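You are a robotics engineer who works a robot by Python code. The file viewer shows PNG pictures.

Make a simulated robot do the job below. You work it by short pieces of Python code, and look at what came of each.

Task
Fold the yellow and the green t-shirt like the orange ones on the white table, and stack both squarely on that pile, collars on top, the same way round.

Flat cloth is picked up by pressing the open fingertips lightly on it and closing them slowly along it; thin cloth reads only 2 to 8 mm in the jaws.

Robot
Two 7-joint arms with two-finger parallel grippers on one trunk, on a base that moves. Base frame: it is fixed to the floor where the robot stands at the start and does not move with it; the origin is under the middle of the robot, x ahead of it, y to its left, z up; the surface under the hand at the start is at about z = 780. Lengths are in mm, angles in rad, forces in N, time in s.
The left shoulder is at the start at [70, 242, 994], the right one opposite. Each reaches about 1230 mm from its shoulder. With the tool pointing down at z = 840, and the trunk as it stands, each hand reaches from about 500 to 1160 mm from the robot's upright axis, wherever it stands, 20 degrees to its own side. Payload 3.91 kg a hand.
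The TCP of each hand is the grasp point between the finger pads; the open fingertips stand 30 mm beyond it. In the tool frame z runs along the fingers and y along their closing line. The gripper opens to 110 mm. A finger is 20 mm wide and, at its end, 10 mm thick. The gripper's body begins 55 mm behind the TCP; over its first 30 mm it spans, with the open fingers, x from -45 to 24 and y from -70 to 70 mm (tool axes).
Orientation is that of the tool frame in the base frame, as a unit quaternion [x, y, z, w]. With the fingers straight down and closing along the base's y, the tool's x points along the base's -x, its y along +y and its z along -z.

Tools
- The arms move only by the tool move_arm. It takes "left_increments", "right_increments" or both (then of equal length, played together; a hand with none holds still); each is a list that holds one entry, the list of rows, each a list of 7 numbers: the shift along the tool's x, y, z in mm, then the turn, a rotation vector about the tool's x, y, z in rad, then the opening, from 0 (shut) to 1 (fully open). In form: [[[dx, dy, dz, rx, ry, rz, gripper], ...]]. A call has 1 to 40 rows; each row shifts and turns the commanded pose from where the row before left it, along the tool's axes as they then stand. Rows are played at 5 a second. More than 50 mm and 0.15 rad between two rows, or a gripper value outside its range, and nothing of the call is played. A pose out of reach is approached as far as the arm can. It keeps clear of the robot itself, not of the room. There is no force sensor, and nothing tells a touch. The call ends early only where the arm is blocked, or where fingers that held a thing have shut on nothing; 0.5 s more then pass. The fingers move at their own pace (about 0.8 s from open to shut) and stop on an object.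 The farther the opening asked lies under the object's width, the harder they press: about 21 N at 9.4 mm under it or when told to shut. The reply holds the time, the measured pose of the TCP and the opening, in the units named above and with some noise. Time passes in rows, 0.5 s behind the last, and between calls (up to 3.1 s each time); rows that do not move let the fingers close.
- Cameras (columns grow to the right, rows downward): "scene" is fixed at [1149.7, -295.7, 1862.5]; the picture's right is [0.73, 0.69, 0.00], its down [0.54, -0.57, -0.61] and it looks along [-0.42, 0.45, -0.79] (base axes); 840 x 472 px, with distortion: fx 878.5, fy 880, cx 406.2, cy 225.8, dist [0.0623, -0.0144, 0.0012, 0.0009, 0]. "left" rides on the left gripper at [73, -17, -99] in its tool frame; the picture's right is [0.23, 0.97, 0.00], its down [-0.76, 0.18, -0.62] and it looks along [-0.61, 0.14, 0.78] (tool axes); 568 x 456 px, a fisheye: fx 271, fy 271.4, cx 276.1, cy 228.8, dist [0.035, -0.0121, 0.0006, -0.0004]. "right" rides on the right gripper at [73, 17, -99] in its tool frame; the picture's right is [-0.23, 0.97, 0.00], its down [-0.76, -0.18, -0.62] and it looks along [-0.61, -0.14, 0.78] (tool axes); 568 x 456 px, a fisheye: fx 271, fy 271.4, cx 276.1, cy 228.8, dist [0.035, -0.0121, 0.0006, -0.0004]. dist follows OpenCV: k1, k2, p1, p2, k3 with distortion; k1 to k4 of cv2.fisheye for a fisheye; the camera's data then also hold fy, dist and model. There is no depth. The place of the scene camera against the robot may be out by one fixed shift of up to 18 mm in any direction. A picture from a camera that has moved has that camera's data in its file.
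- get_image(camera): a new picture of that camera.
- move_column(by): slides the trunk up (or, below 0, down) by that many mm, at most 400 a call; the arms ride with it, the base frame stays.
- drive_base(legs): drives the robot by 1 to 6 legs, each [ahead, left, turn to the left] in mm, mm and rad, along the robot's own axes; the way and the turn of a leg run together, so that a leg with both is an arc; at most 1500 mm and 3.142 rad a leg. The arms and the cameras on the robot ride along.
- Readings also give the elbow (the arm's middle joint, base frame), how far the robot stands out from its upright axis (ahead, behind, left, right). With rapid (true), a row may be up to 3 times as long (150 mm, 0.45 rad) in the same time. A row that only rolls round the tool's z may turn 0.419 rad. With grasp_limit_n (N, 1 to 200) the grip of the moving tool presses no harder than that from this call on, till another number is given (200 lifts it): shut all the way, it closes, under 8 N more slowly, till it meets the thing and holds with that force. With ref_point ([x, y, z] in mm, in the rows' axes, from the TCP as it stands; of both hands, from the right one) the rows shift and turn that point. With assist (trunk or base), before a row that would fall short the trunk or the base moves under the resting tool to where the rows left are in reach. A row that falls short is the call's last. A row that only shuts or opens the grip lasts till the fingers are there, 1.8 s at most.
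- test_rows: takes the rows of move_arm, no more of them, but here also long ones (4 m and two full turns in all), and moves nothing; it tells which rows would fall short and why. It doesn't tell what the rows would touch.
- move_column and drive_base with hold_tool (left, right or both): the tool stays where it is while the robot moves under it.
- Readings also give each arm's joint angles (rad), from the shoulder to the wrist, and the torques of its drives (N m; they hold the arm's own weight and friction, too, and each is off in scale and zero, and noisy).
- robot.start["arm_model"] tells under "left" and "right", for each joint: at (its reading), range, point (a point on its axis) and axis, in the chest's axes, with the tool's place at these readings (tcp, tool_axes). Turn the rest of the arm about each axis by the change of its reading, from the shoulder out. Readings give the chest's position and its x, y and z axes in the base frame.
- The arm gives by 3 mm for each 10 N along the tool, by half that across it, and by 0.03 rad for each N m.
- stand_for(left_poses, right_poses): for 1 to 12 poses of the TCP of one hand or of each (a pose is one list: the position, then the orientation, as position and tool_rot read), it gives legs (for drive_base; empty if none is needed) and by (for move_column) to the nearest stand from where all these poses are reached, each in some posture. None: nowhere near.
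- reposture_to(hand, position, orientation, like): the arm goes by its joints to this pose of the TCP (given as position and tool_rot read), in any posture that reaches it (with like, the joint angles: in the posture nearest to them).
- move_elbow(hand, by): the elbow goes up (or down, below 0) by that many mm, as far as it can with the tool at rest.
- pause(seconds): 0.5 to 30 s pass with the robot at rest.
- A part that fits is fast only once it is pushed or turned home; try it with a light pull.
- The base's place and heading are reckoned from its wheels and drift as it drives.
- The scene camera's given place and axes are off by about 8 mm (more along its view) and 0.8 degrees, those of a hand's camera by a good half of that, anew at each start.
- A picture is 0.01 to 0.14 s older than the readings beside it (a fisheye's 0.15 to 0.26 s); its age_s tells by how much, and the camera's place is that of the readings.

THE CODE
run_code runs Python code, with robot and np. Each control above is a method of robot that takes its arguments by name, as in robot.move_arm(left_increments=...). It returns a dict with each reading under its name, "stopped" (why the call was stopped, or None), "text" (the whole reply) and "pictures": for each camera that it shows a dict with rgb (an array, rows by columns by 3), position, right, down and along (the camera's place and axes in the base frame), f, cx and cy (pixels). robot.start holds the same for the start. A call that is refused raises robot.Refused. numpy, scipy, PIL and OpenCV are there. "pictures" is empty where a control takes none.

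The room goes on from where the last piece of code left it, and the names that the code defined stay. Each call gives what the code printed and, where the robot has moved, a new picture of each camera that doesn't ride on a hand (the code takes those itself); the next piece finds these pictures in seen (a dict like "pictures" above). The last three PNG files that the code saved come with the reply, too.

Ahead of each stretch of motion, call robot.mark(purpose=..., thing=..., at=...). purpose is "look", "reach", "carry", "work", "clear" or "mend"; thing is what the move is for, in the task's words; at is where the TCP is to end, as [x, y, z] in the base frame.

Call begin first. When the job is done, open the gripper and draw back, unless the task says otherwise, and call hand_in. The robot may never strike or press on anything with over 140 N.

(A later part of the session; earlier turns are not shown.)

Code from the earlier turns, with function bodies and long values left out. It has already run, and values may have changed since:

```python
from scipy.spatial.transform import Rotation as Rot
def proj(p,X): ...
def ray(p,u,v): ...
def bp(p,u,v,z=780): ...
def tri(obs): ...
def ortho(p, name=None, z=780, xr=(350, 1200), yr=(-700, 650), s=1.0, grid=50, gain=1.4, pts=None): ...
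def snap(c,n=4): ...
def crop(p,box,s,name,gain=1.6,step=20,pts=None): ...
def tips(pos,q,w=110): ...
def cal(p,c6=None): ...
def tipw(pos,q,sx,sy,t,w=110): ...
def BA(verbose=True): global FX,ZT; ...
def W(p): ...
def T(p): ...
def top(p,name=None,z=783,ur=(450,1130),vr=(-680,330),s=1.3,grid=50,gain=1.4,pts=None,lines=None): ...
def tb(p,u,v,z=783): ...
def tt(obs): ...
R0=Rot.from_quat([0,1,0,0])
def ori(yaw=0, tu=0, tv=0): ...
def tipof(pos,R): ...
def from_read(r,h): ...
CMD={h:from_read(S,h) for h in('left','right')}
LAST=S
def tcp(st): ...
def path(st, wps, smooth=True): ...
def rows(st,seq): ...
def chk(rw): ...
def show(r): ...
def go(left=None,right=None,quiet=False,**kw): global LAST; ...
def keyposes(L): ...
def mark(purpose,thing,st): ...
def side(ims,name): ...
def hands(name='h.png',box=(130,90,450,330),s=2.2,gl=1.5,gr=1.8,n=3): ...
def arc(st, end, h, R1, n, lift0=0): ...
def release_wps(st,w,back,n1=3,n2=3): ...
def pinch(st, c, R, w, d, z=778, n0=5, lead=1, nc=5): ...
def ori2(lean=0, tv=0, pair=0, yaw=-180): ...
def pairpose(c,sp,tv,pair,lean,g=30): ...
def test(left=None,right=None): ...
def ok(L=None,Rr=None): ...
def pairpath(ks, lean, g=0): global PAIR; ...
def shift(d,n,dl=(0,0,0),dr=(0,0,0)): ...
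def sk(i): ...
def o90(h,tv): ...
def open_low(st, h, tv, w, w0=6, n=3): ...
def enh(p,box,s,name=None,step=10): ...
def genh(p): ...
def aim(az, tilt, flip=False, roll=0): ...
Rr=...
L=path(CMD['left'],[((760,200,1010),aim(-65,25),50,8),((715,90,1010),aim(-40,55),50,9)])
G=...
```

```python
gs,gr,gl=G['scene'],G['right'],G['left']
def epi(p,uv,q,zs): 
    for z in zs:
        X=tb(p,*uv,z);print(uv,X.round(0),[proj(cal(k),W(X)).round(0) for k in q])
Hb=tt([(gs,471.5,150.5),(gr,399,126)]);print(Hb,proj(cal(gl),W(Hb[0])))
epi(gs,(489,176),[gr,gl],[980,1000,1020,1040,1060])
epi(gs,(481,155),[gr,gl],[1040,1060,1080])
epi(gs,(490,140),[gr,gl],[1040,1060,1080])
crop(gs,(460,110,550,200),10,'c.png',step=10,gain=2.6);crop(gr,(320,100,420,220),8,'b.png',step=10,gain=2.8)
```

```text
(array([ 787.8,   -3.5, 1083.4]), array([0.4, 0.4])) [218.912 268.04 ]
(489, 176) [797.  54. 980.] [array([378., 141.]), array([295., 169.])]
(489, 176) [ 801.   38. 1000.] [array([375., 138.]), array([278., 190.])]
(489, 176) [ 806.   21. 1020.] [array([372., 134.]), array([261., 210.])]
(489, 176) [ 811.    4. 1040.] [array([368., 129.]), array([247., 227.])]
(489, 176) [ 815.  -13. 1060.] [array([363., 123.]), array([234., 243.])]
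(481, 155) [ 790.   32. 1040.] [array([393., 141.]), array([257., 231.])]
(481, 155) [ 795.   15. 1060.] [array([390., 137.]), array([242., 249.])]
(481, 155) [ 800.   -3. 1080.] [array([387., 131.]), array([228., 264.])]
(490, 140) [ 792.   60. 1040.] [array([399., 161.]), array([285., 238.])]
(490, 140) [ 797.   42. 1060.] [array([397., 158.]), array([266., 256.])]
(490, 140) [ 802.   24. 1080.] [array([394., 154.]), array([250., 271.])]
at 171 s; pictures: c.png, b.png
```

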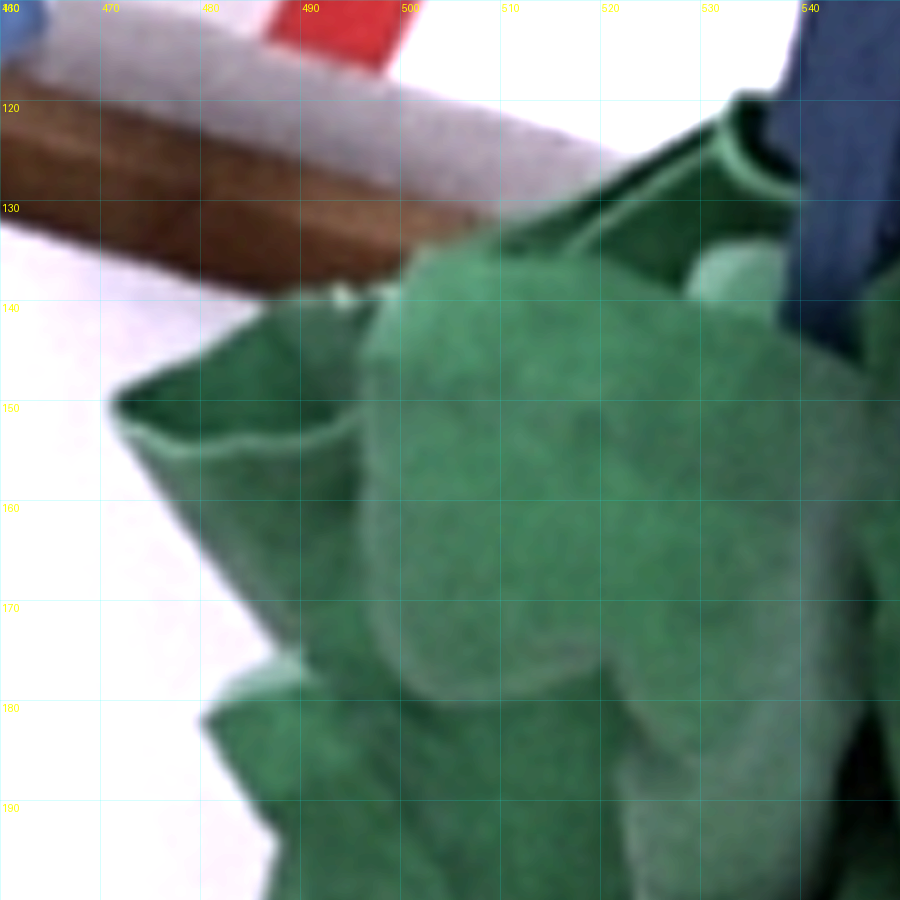

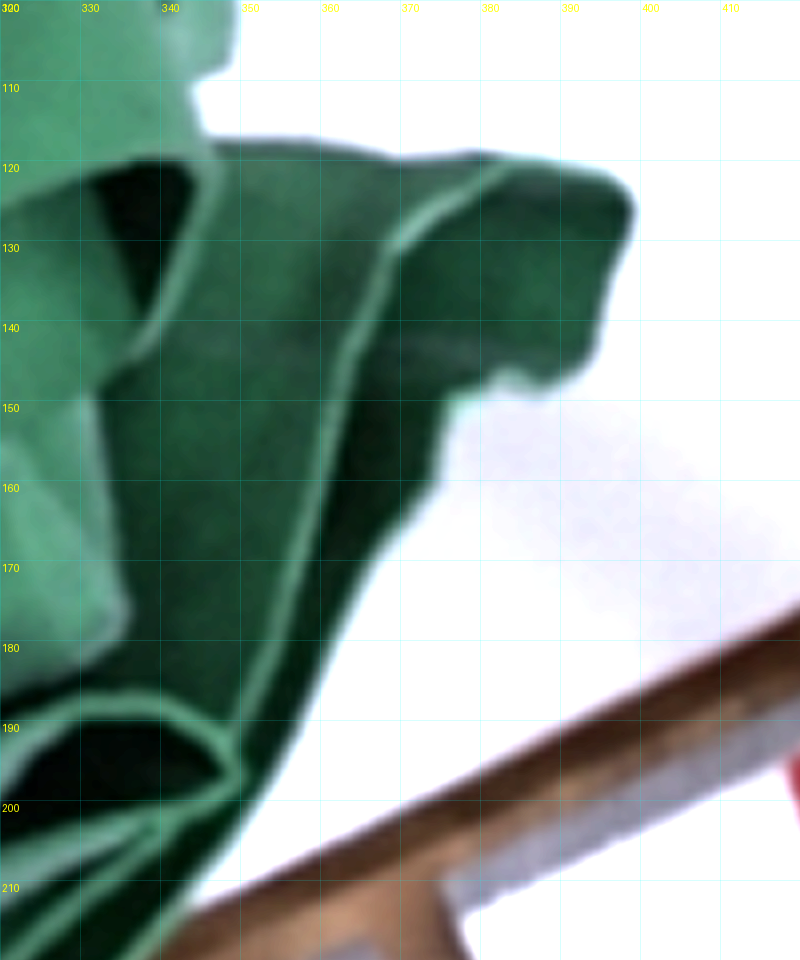

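```python
RA=aim(-30,62);zt=RA.apply([0,0,1]);C=np.array([817,-14,1083.])
L=path(CMD['left'],[(C-zt*85+[0,0,-25],aim(-33,60),50,3),(C-zt*52,RA,50,3)])
if ok(L):
    go(L)
    G={c:snap(c,3) for c in['left','right','scene']}
    crop(G['left'],(150,90,410,300),4.5,'a.png',step=20,gain=2.3,pts=proj(cal(G['left']),W(np.array([C,Hb[0]]))))
    crop(G['right'],(300,60,480,220),5,'b.png',step=20,gain=2.4,pts=proj(cal(G['right']),W(np.array([C,Hb[0]]))))
```

```text
every row is in reach
Traceback (most recent call last):
  File "code69", line 5, in <module>
    go(L)
    ~~^^^
  File "code8", line 49, in go
    assert m[0]<=50*k and m[1]<=0.15*k,(h,m)
           ^^^^^^^^^^^^^^^^^^^^^^^^^^^
AssertionError: ('left', (np.float64(51.1), np.float64(0.05)))
at 171 s; pictures: scene
```

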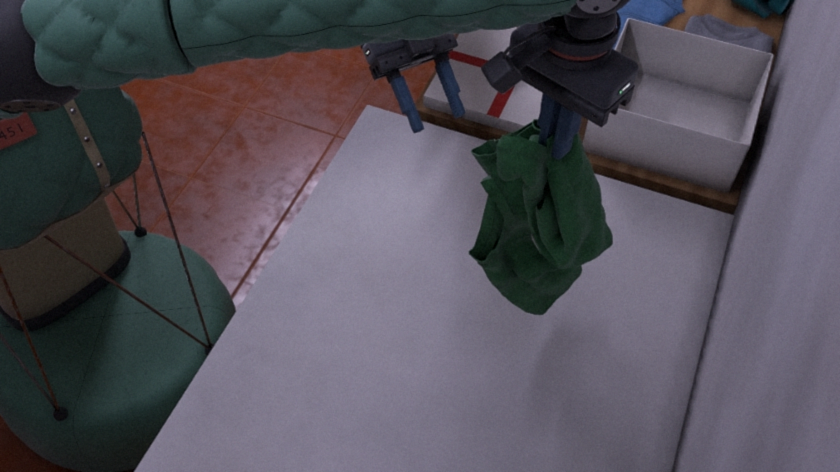

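```python
L=path(CMD['left'],[(C-zt*85+[0,0,-25],aim(-33,60),50,4),(C-zt*52,RA,50,3)])
if ok(L):
    go(L)
    G={c:snap(c,3) for c in['left','right','scene']}
    crop(G['left'],(150,90,410,300),4.5,'a.png',step=20,gain=2.3,pts=proj(cal(G['left']),W(np.array([C,Hb[0]]))))
    crop(G['right'],(300,60,480,220),5,'b.png',step=20,gain=2.4,pts=proj(cal(G['right']),W(np.array([C,Hb[0]]))))
```

```text
every row is in reach
left tip [ 774.4    8.4 1108.7] err [-2.8 -0.5  1.3] ang 0.004 grip 50.8 
   q [2.363, 1.152, -1.951, 2.271, 1.08, -1.035, 1.143] tq [26.23, -19.88, 16.55, -7.86, -0.9, 0.17, 0.09] elb [ 489.  590. 1164.]
right tip [ 888.7  -60.  1187.3] err [-1.3 -0.   2.3] ang 0.004 grip 6.2 
   q [2.274, -0.236, -2.152, 0.682, -0.6, 1.705, 2.342] tq [48.73, 16.15, 5.5, -15.06, -0.35, 0.22, -0.08] elb [ 420. -245. 1314.]
t 172.5 stopped None
at 173 s; pictures: scene, a.png, b.png
```

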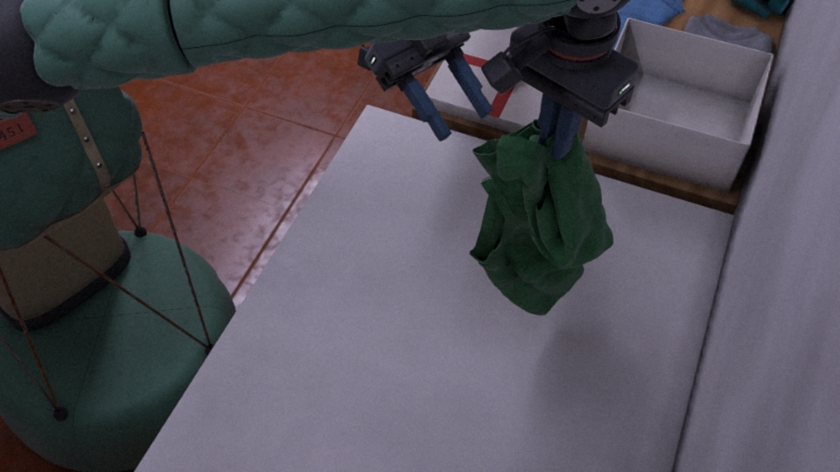

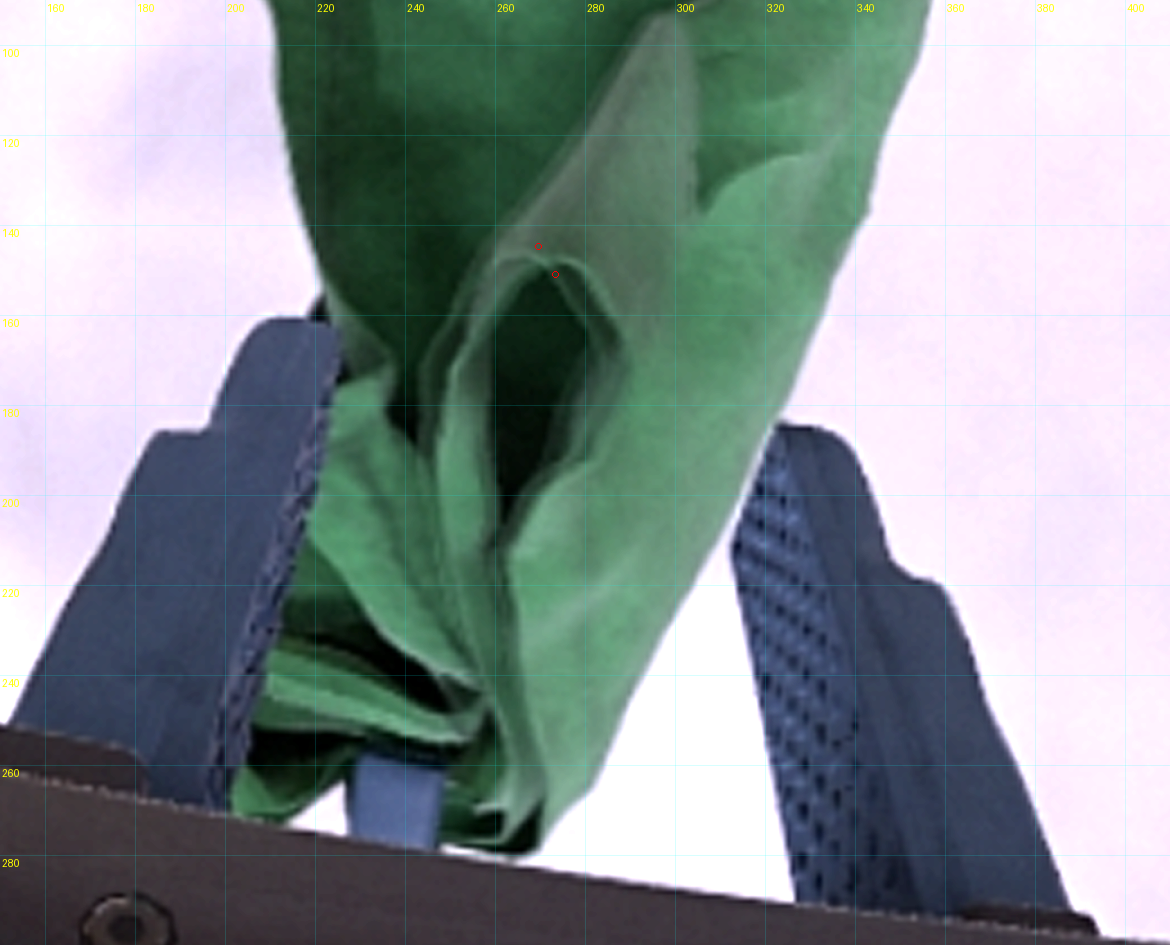

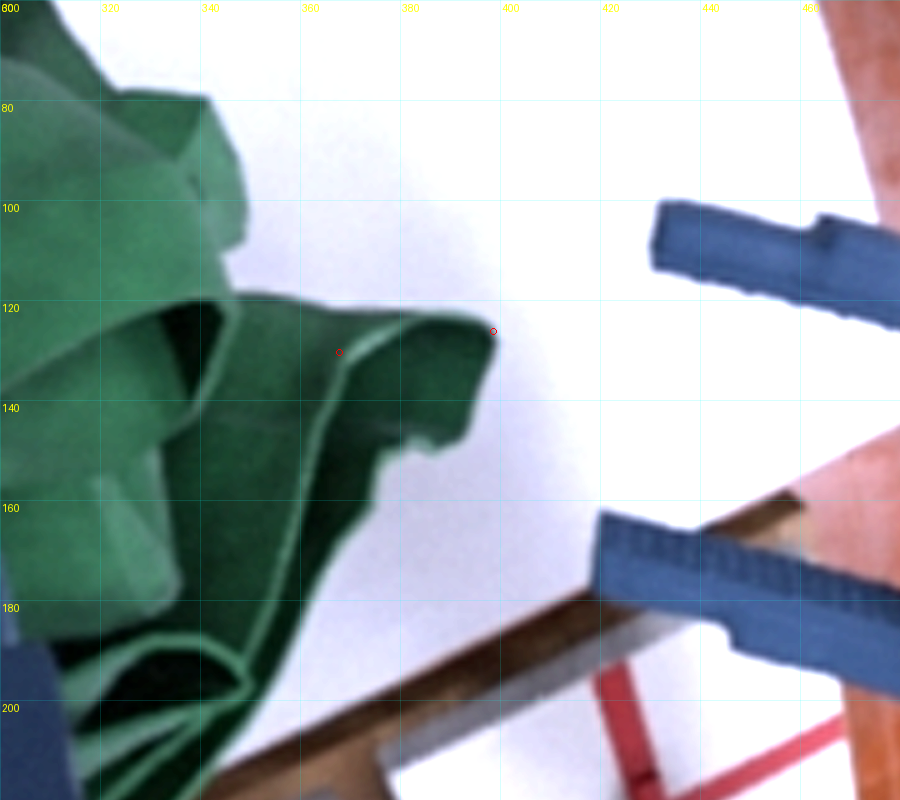

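```python
L=path(CMD['left'],[(C+zt*4+[2,0,3],RA,50,4)],smooth=False)
L+=path(L[-1],[(None,None,24,1),(None,None,6,1),(None,None,0,1),(None,None,0,1)],smooth=False)
go(L)
if LAST['left_grip_width']>1.2:
    Rr=path(CMD['right'],[(None,None,45,1),(None,None,45,1),((900,-90,1225),ori(-285,0,-5),50,3),((860,-230,1180),aim(90,30),50,6),((820,-270,1060),aim(90,55),50,6)])
    L=path(CMD['left'],[(None,None,0,3),((805,20,1130),aim(-45,55),0,4),((795,70,1240),aim(-70,42),0,5),((790,90,1310),aim(-90,35),0,5)])
    print(chk(rows(CMD['left'],L)),chk(rows(CMD['right'],Rr)))
    if ok(L,Rr):
        mark('work','green t-shirt',L[-1])
        go(L,Rr)
        G={c:snap(c,4) for c in['left','right','scene']}
        crop(G['left'],(100,0,460,300),3,'a.png',step=20,gain=2.0);crop(G['right'],(100,0,480,300),3.2,'b.png',step=20,gain=2.4)
        crop(G['scene'],(380,0,680,330),3.4,'c.png',step=20,gain=2.2)
```

```text
left tip [ 819.2  -16.2 1085.6] err [-2.8 -0.4  1.4] ang 0.008 grip 2.7 
   q [2.299, 1.089, -1.974, 2.19, 1.012, -0.974, 1.168] tq [30.64, -19.37, 17.6, -6.91, -0.81, 0.03, 0.06] elb [ 514.  564. 1169.]
right tip [ 888.8  -59.8 1187.3] err [-1.2  0.2  2.3] ang 0.004 grip 6.2 
   q [2.274, -0.237, -2.15, 0.679, -0.6, 1.709, 2.342] tq [47.63, 16.27, 6.35, -14.63, -0.25, 0.24, -0.14] elb [ 419. -245. 1313.]
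t 176.1 stopped None
(np.float64(28.3), np.float64(0.098)) (np.float64(33.0), np.float64(0.085))
every row is in reach
left tip [ 787.9   87.9 1311.5] err [-2.1 -2.1  1.5] ang 0.005 grip 2.9 
   q [2.405, 1.007, -1.74, 1.527, 2.347, -1.592, -0.52] tq [32.59, -24.14, 16.59, -5.9, 0.05, 0.26, 0.11] elb [ 506.  539. 1226.]
right tip [ 818.8 -270.6 1061.5] err [-1.2 -0.6  1.5] ang 0.004 grip 51.2 
   q [1.963, 0.492, -1.838, 1.306, -0.312, 1.237, 1.836] tq [52.6, -3.56, 15.44, -4.9, 0.28, -0.05, -0.28] elb [ 336. -620. 1173.]
t 181.3 stopped None
at 182 s; pictures: scene, a.png, b.png, c.png
```

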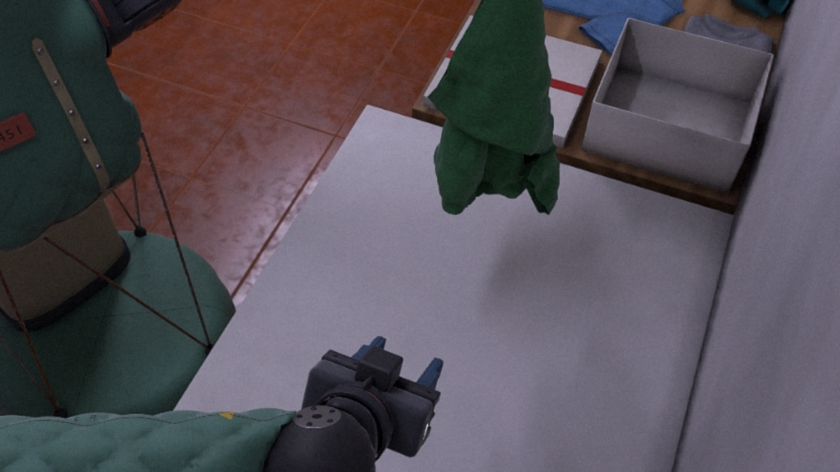

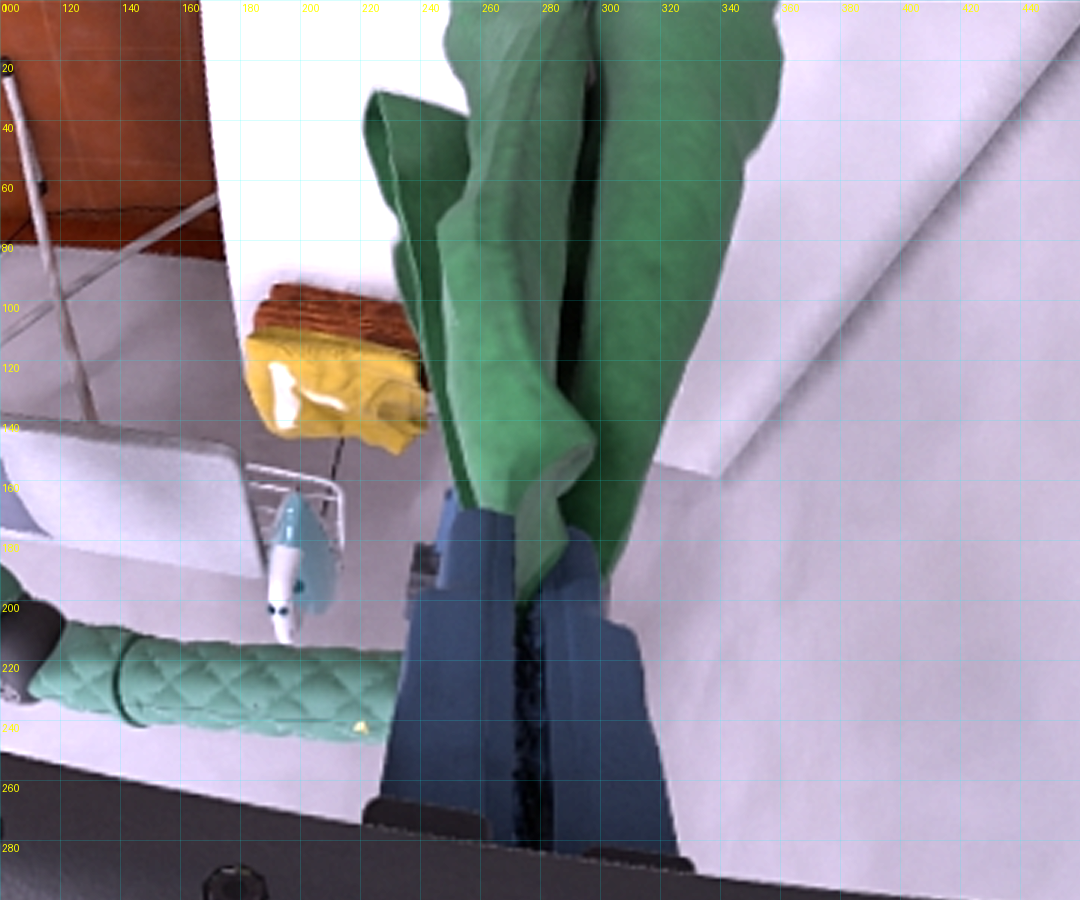

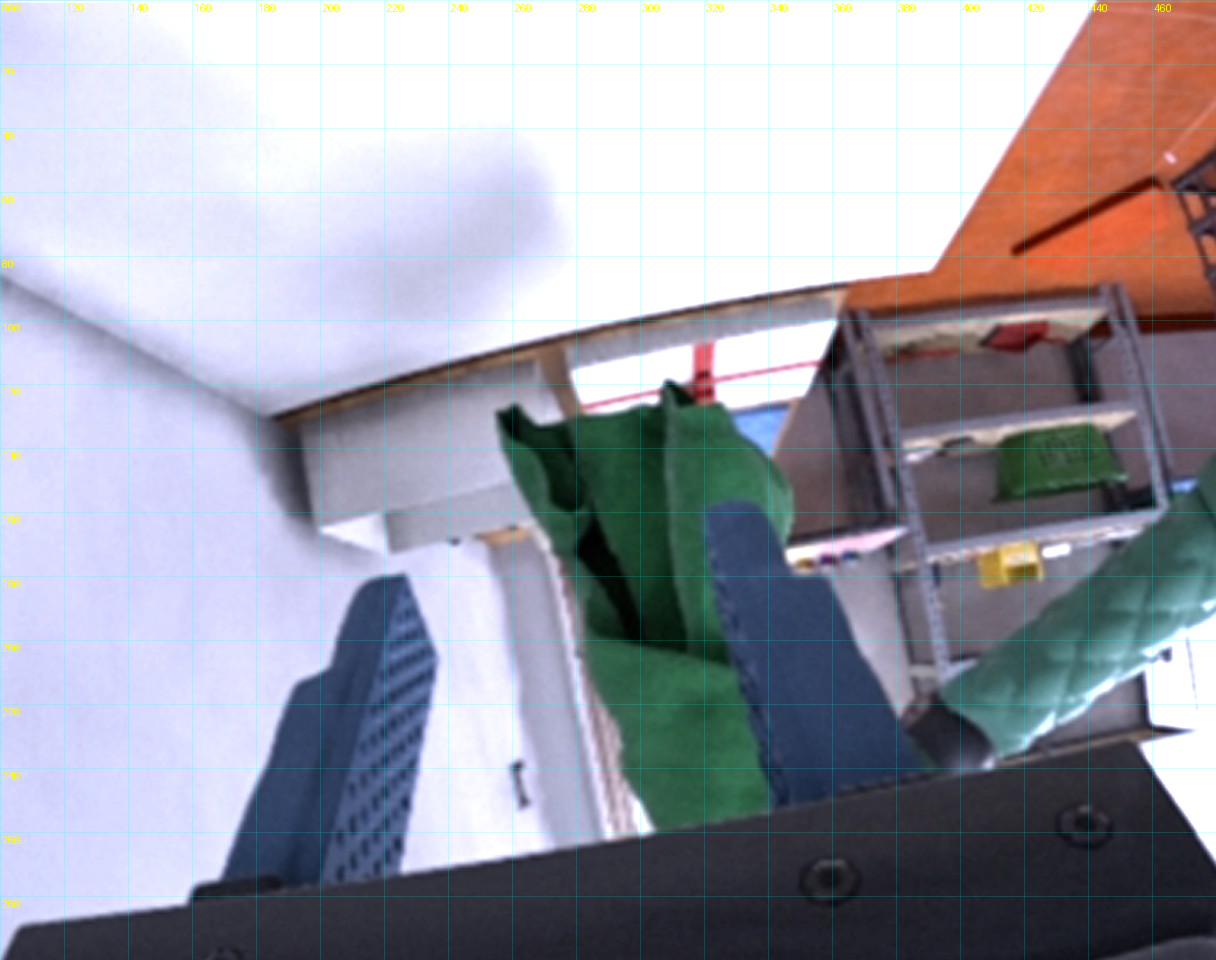

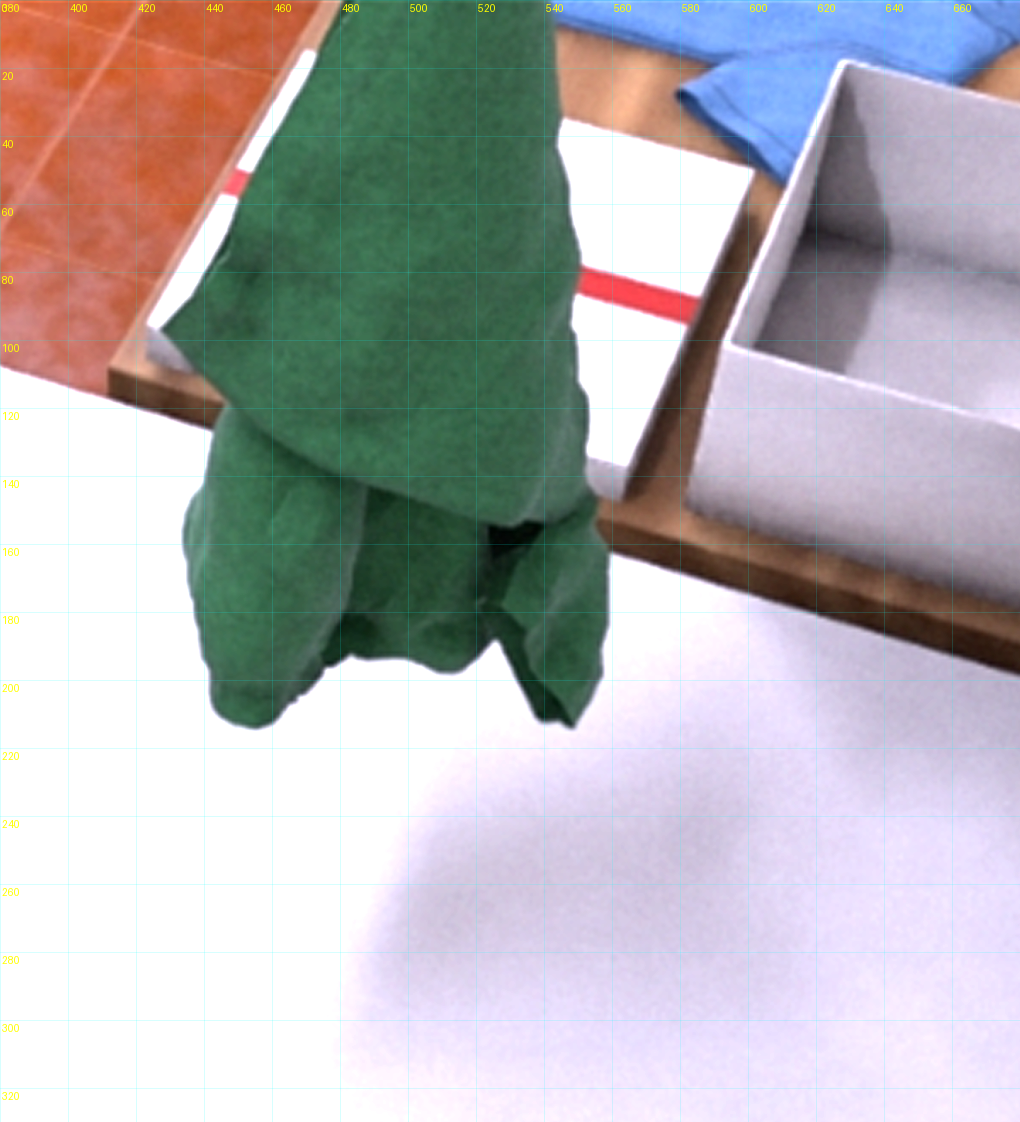

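```python
G={c:snap(c,4) for c in ['scene','left','right']}
crop(G['scene'],(0,0,840,472),1.6,'a.png',gain=1.3,step=50)
side([crop(genh(G['left']),(0,0,568,456),1.5,None,gain=1,step=50),crop(genh(G['right']),(0,0,568,456),1.5,None,gain=1,step=50)],'b.png')
crop(genh(G['scene']),(340,0,660,300),3.5,'c.png',gain=1,step=20)
print(tt([(G['scene'],427.5,97),(G['left'],224.5,30)]))
```

```text
(array([ 715.6,   38.7, 1104.3]), array([0.5, 0.5]))
at 182 s; pictures: a.png, b.png, c.png
```

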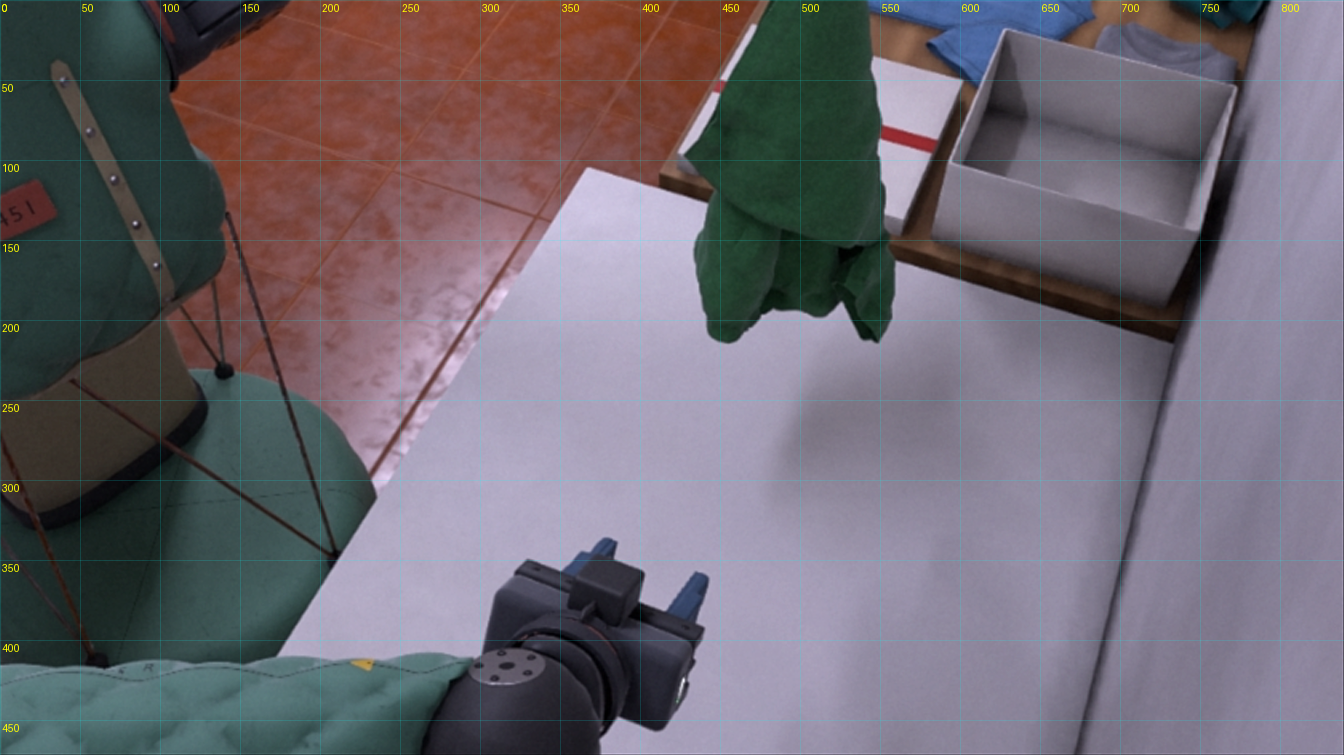

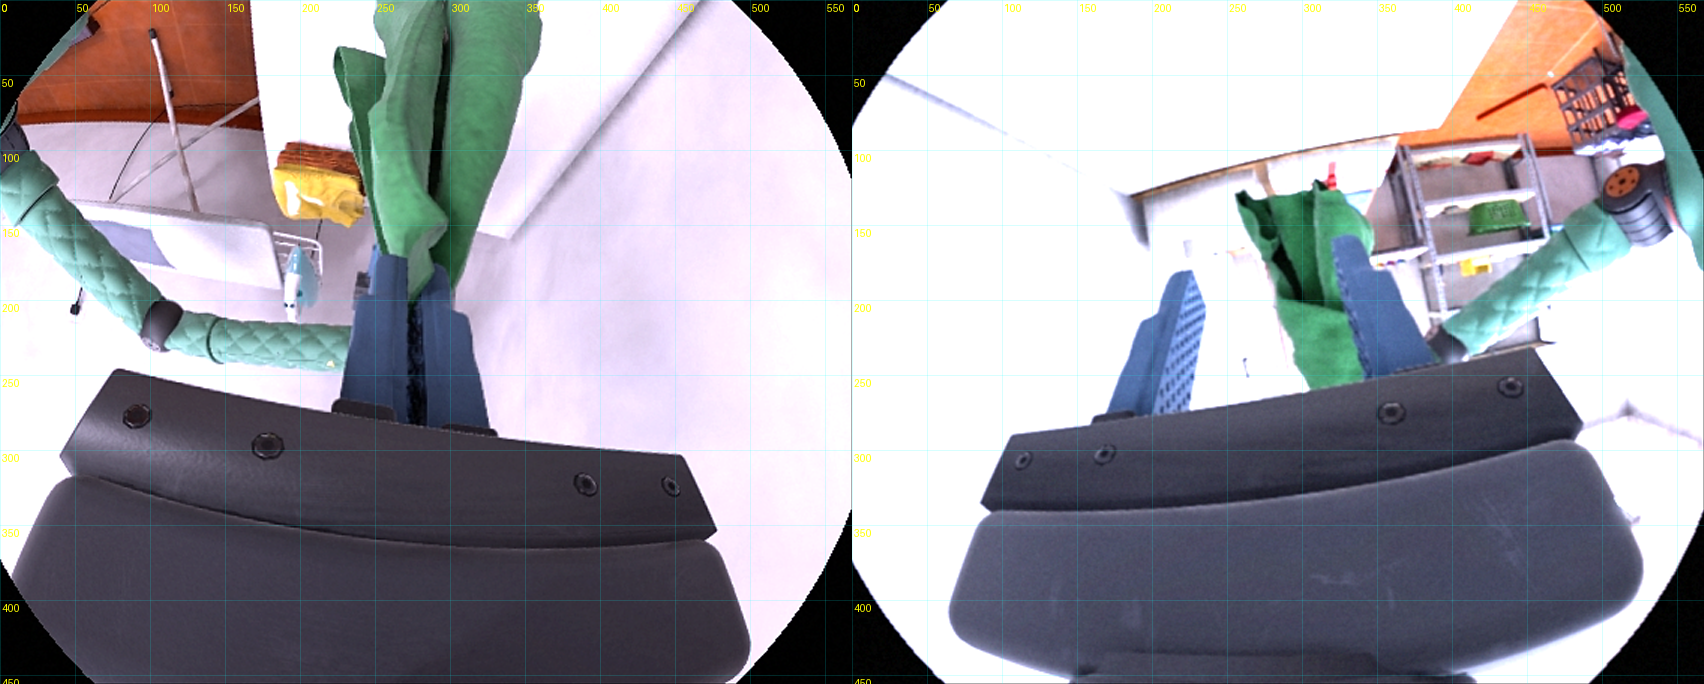

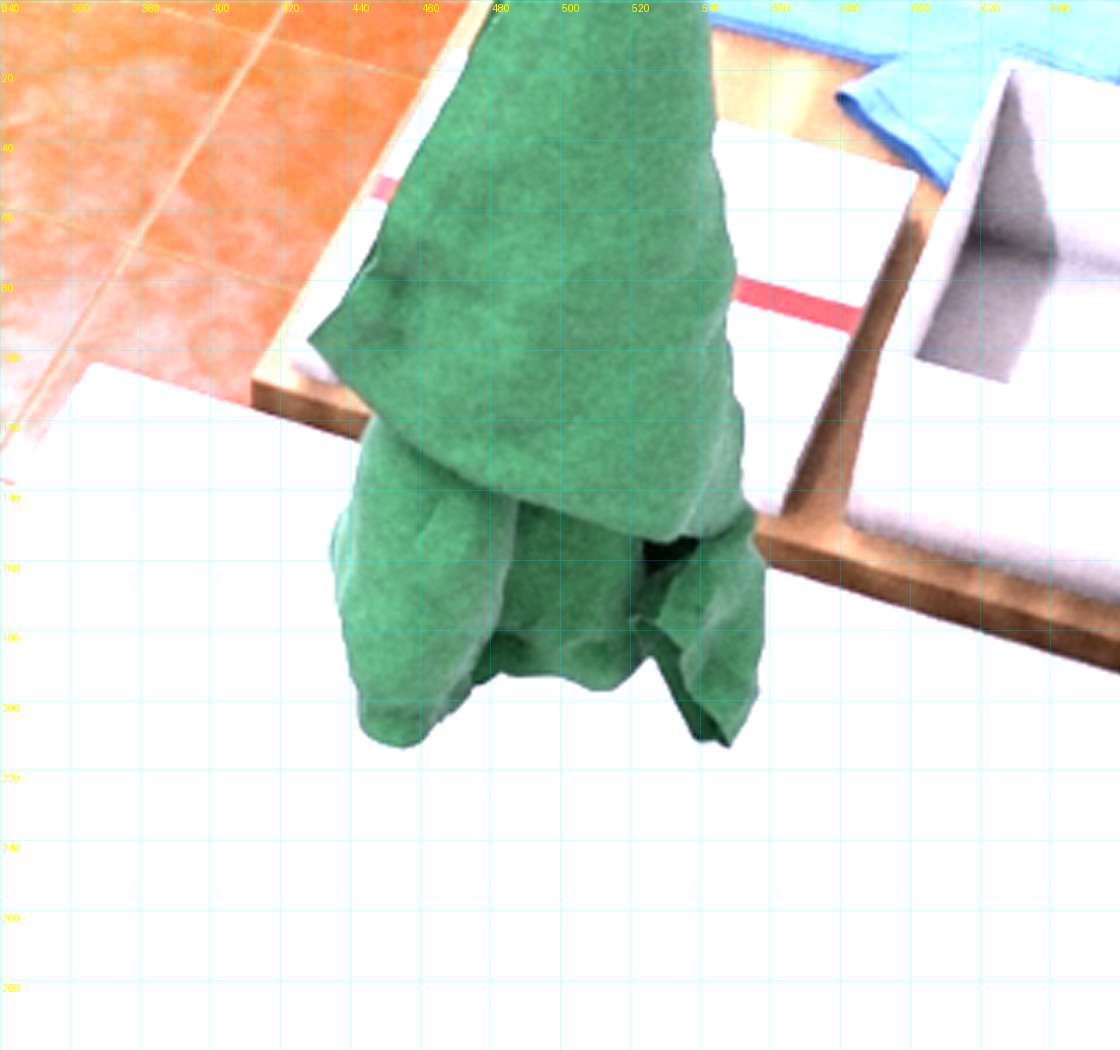

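```python
crop(genh(G['left']),(190,0,380,210),5,'a.png',gain=1,step=10)
crop(genh(G['right']),(230,100,380,270),6,'b.png',gain=1,step=10,pts=[proj(cal(G['right']),W(np.array([715.6,38.7,1104.3])))])
for uv in [(447,72),(450,122),(485,142),(530,155),(460,40),(478,2)]:
    epi(G['scene'],uv,[G['left'],G['right']],[1040,1070,1100,1130,1160,1200]);print()
```

```text
(447, 72) [ 697.  155. 1040.] [array([232., -82.]), array([356., 181.])]
(447, 72) [ 708.  124. 1070.] [array([232., -50.]), array([356., 195.])]
(447, 72) [ 719.   93. 1100.] [array([233., -14.]), array([356., 211.])]
(447, 72) [ 730.   62. 1130.] [array([234.,  26.]), array([356., 229.])]
(447, 72) [ 741.   31. 1160.] [array([235.,  69.]), array([356., 249.])]
(447, 72) [ 756.  -10. 1200.] [array([238., 127.]), array([354., 279.])]

(450, 122) [ 734.   70. 1040.] [array([255., -13.]), array([344., 180.])]
(450, 122) [ 744.   42. 1070.] [array([255.,  17.]), array([344., 196.])]
(450, 122) [ 754.   14. 1100.] [array([256.,  50.]), array([343., 215.])]
(450, 122) [ 763.  -13. 1130.] [array([256.,  85.]), array([343., 237.])]
(450, 122) [ 773.  -41. 1160.] [array([257., 119.]), array([342., 261.])]
(450, 122) [ 786.  -78. 1200.] [array([258., 164.]), array([340., 297.])]

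(485, 142) [ 787.   55. 1040.] [array([296.,   6.]), array([315., 184.])]
(485, 142) [ 795.   27. 1070.] [array([295.,  36.]), array([315., 202.])]
(485, 142) [ 802.    0. 1100.] [array([293.,  68.]), array([314., 221.])]
(485, 142) [ 810.  -27. 1130.] [array([292., 101.]), array([313., 243.])]
(485, 142) [ 818.  -54. 1160.] [array([290., 133.]), array([311., 268.])]
(485, 142) [ 828.  -90. 1200.] [array([288., 175.]), array([308., 306.])]

(530, 155) [ 845.   55. 1040.] [array([342.,  19.]), array([283., 191.])]
(530, 155) [ 851.   28. 1070.] [array([339.,  49.]), array([282., 208.])]
(530, 155) [ 856.    1. 1100.] [array([335.,  80.]), array([280., 228.])]
(530, 155) [ 862.  -26. 1130.] [array([332., 111.]), array([278., 250.])]
(530, 155) [ 868.  -54. 1160.] [array([328., 142.]), array([276., 274.])]
(530, 155) [ 875.  -90. 1200.] [array([322., 183.]), array([273., 311.])]

(460, 40) [ 690.  221. 1040.] [array([ 235., -135.]), array([354., 183.])]
(460, 40) [ 702.  188. 1070.] [array([ 234., -106.]), array([354., 196.])]
(460, 40) [ 713.  154. 1100.] [array([233., -70.]), array([354., 210.])]
(460, 40) [ 724.  121. 1130.] [array([233., -28.]), array([354., 226.])]
(460, 40) [ 735.   87. 1160.] [array([234.,  20.]), array([354., 244.])]
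(460, 40) [ 751.   43. 1200.] [array([237.,  89.]), array([353., 271.])]

(478, 2) [ 685.  307. 1040.] [array([-1000., -1000.]), array([351., 185.])]
(478, 2) [ 696.  270. 1070.] [array([-1000., -1000.]), array([351., 197.])]
(478, 2) [ 708.  234. 1100.] [array([-1000., -1000.]), array([351., 209.])]
(478, 2) [ 719.  197. 1130.] [array([ 240., -110.]), array([351., 223.])]
(478, 2) [ 731.  161. 1160.] [array([239., -61.]), array([351., 239.])]
(478, 2) [ 746.  112. 1200.] [array([240.,  21.]), array([350., 263.])]
at 182 s; pictures: a.png, b.png
```

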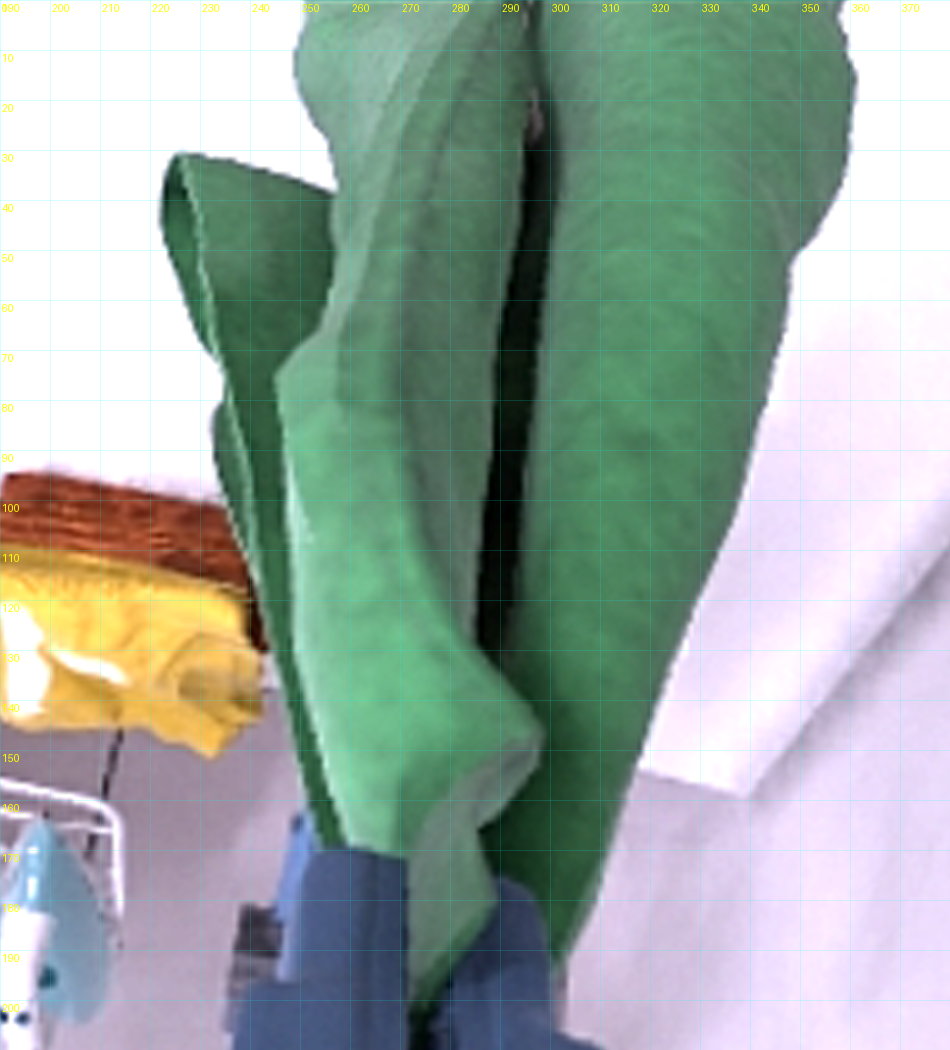

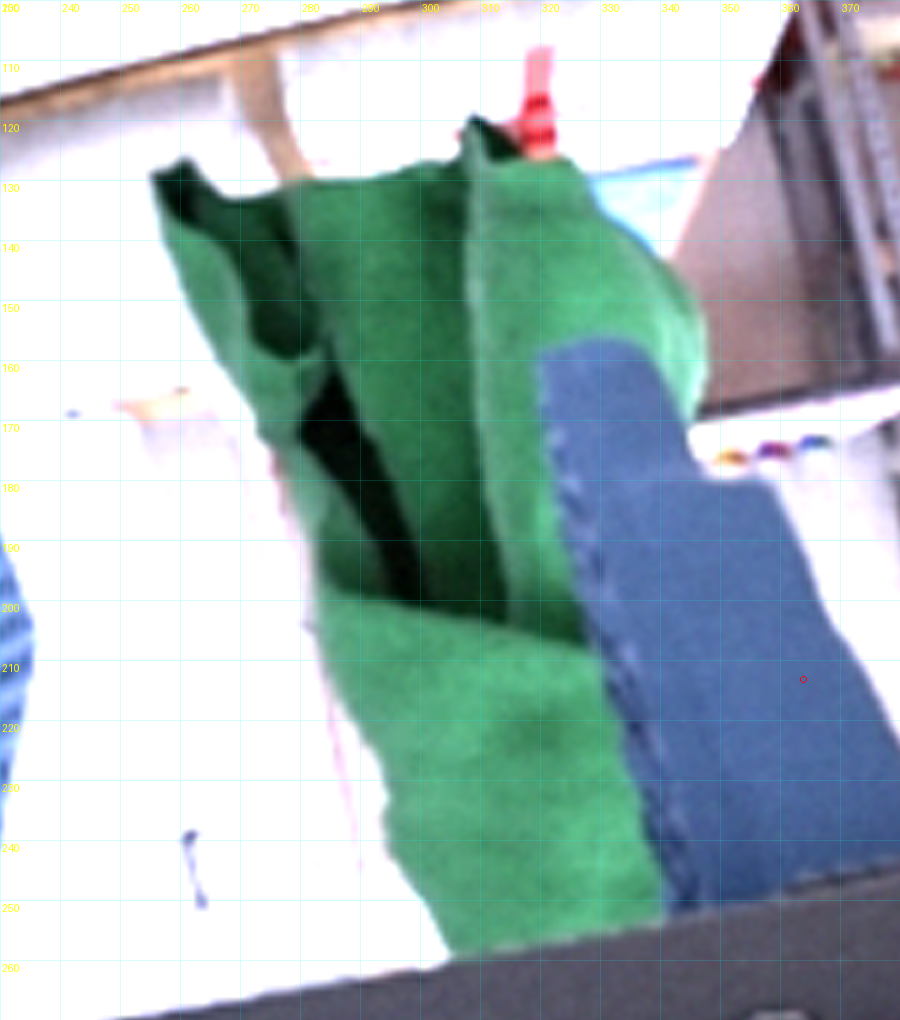

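```python
Lp=np.array([750,70,1310.])
Hc=Lp+np.array([51,-74,-206.])
Rg=aim(70,62)
pre=Hc-Rg.apply([0,0,95])+np.array([0,0,5])
L=path(CMD['left'],[(Lp,aim(0,35),0,16)])
Rr=path(CMD['right'],[(CMD['right'][0]+(pre-CMD['right'][0])*0.25,None,50,7),(pre,Rg,50,9)])
print(Hc,pre,chk(rows(CMD['left'],L)),chk(rows(CMD['right'],Rr)))
if ok(L,Rr):
    mark('reach','green t-shirt, second hem corner',Rr[-1])
    go(L,Rr)
    robot.pause(seconds=1.0)
    G={c:snap(c,4) for c in ['scene','left','right']}
    side([crop(genh(G['left']),(0,0,568,456),1.5,None,gain=1,step=50),crop(genh(G['right']),(0,0,568,456),1.5,None,gain=1,step=50)],'b.png')
    crop(genh(G['scene']),(360,0,680,300),3.5,'c.png',gain=1,step=20,pts=[proj(cal(G['scene']),W(Hc))])
```

```text
[ 801.   -4. 1104.] [ 772.311  -82.821 1153.6  ] (np.float64(4.5), np.float64(0.098)) (np.float64(23.4), np.float64(0.041))
every row is in reach
left tip [ 745.3   70.5 1311.7] err [-4.7  0.5  1.7] ang 0.004 grip 2.7 
   q [2.697, 0.876, -1.983, 1.834, 1.768, -1.653, 1.162] tq [26.72, -22.45, 14.38, -10.75, -0.74, -0.15, 0.06] elb [ 448.  513. 1324.]
right tip [ 769.3  -81.3 1156. ] err [-3.   1.5  2.4] ang 0.003 grip 51.2 
   q [2.187, 0.442, -1.883, 1.653, -0.267, 0.613, 2.243] tq [45.55, -0.09, 15.48, -9.0, 0.18, -0.27, -0.02] elb [ 307. -582. 1276.]
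t 186.8 stopped None
at 189 s; pictures: scene, b.png, c.png
```

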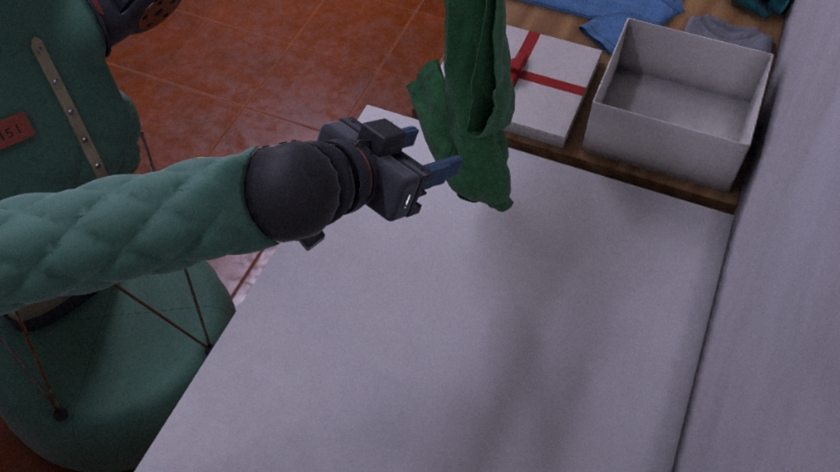

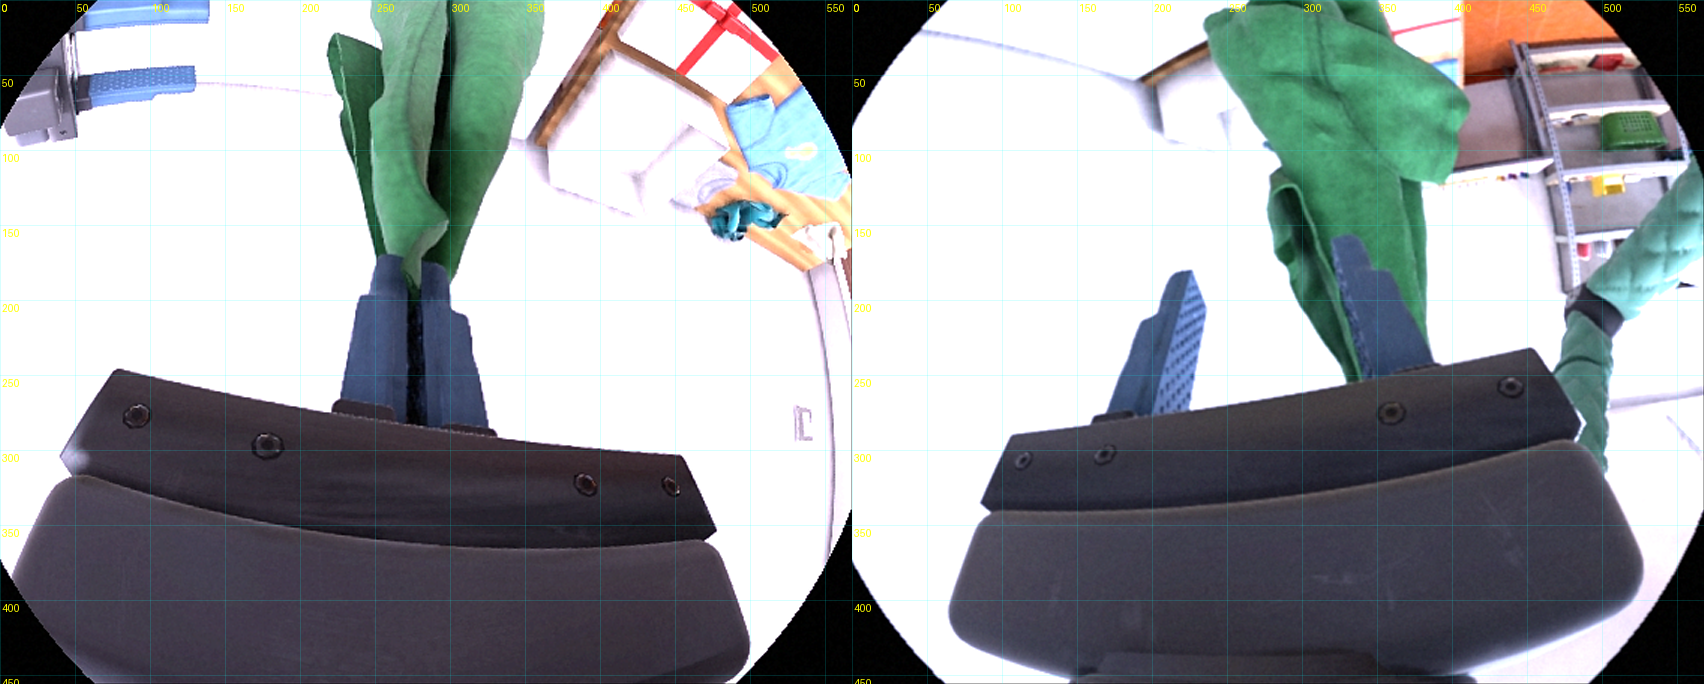

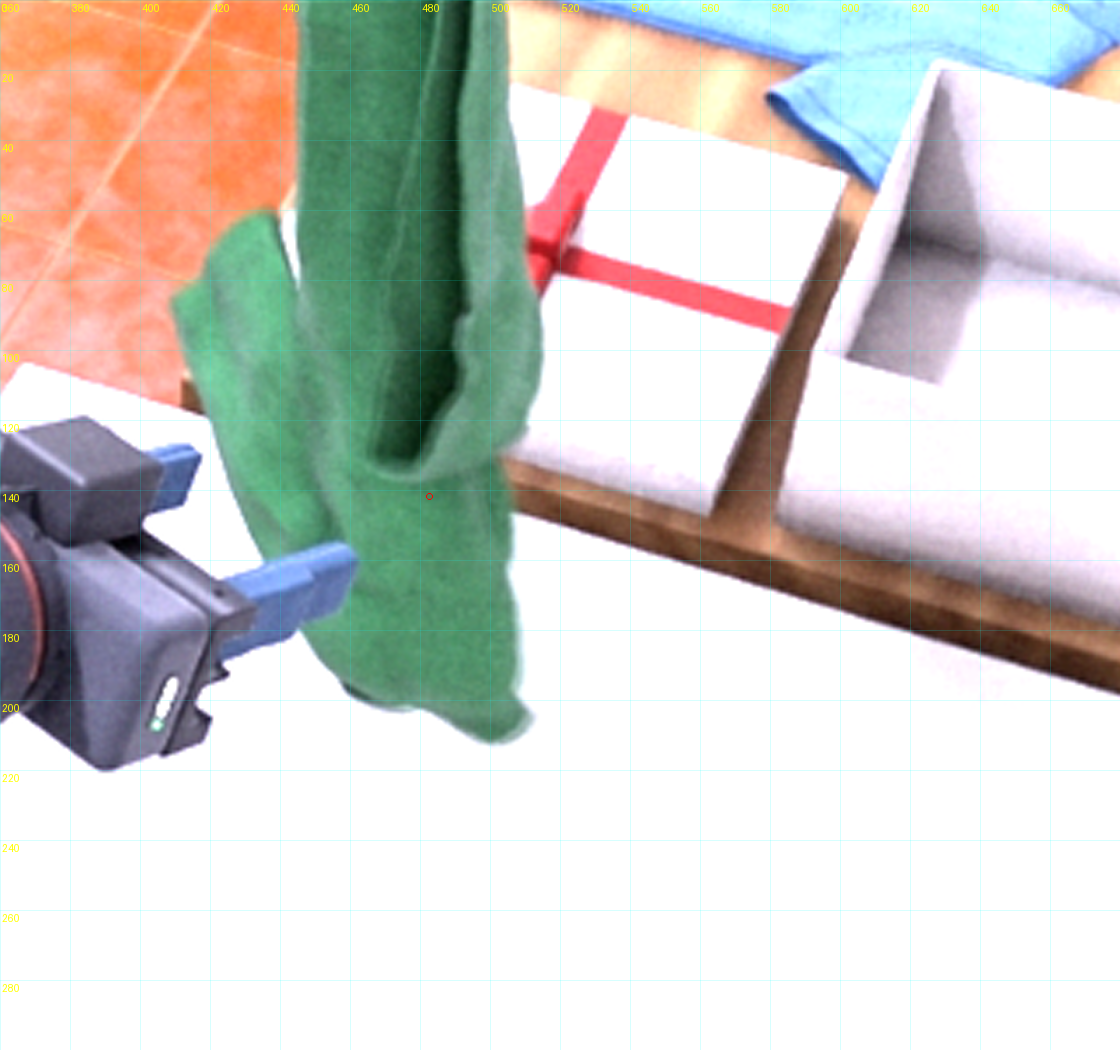

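```python
G={c:snap(c,4) for c in ['scene','left','right']}
side([crop(genh(G['left']),(190,0,300,180),5,None,gain=1,step=10),crop(genh(G['right']),(250,80,360,260),5,None,gain=1,step=10)],'b.png')
print(tt([(G['scene'],472,135),(G['left'],222,23),(G['right'],287,115)]))
for uv in [(490,90),(468,100),(508,125),(493,40)]:
    epi(G['scene'],uv,[G['left'],G['right']],[1070,1100,1130,1160,1200,1240]);print()
```

```text
(array([ 785.5,   -2.9, 1103.9]), array([3.2, 2.3, 2.9]))
(490, 90) [ 770.  114. 1070.] [array([334.,  21.]), array([329., 101.])]
(490, 90) [ 779.   83. 1100.] [array([304.,  32.]), array([321., 123.])]
(490, 90) [ 787.   53. 1130.] [array([271.,  46.]), array([311., 150.])]
(490, 90) [ 796.   22. 1160.] [array([235.,  64.]), array([299., 182.])]
(490, 90) [ 808.  -19. 1200.] [array([182.,  94.]), array([279., 235.])]
(490, 90) [ 819.  -59. 1240.] [array([130., 129.]), array([254., 299.])]

(468, 100) [ 751.   86. 1070.] [array([316.,   1.]), array([339.,  92.])]
(468, 100) [ 760.   57. 1100.] [array([284.,  12.]), array([331., 116.])]
(468, 100) [ 770.   27. 1130.] [array([249.,  27.]), array([320., 145.])]
(468, 100) [ 779.   -2. 1160.] [array([211.,  47.]), array([307., 181.])]
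(468, 100) [ 792.  -41. 1200.] [array([157.,  79.]), array([285., 241.])]
(468, 100) [ 804.  -81. 1240.] [array([106., 117.]), array([258., 314.])]

(508, 125) [ 811.   65. 1070.] [array([284.,  37.]), array([283., 103.])]
(508, 125) [ 818.   36. 1100.] [array([256.,  50.]), array([272., 128.])]
(508, 125) [ 825.    7. 1130.] [array([225.,  65.]), array([259., 158.])]
(508, 125) [ 832.  -21. 1160.] [array([193.,  83.]), array([243., 194.])]
(508, 125) [ 842.  -59. 1200.] [array([149., 111.]), array([219., 253.])]
(508, 125) [ 851.  -98. 1240.] [array([107., 143.]), array([194., 320.])]

(493, 40) [ 742.  204. 1070.] [array([414.,  31.]), array([361., 108.])]
(493, 40) [ 752.  170. 1100.] [array([389.,  39.]), array([356., 126.])]
(493, 40) [ 761.  136. 1130.] [array([359.,  49.]), array([350., 147.])]
(493, 40) [ 771.  102. 1160.] [array([322.,  64.]), array([342., 172.])]
(493, 40) [ 784.   57. 1200.] [array([265.,  89.]), array([328., 214.])]
(493, 40) [ 797.   12. 1240.] [array([201., 124.]), array([310., 266.])]
at 189 s; pictures: b.png
```

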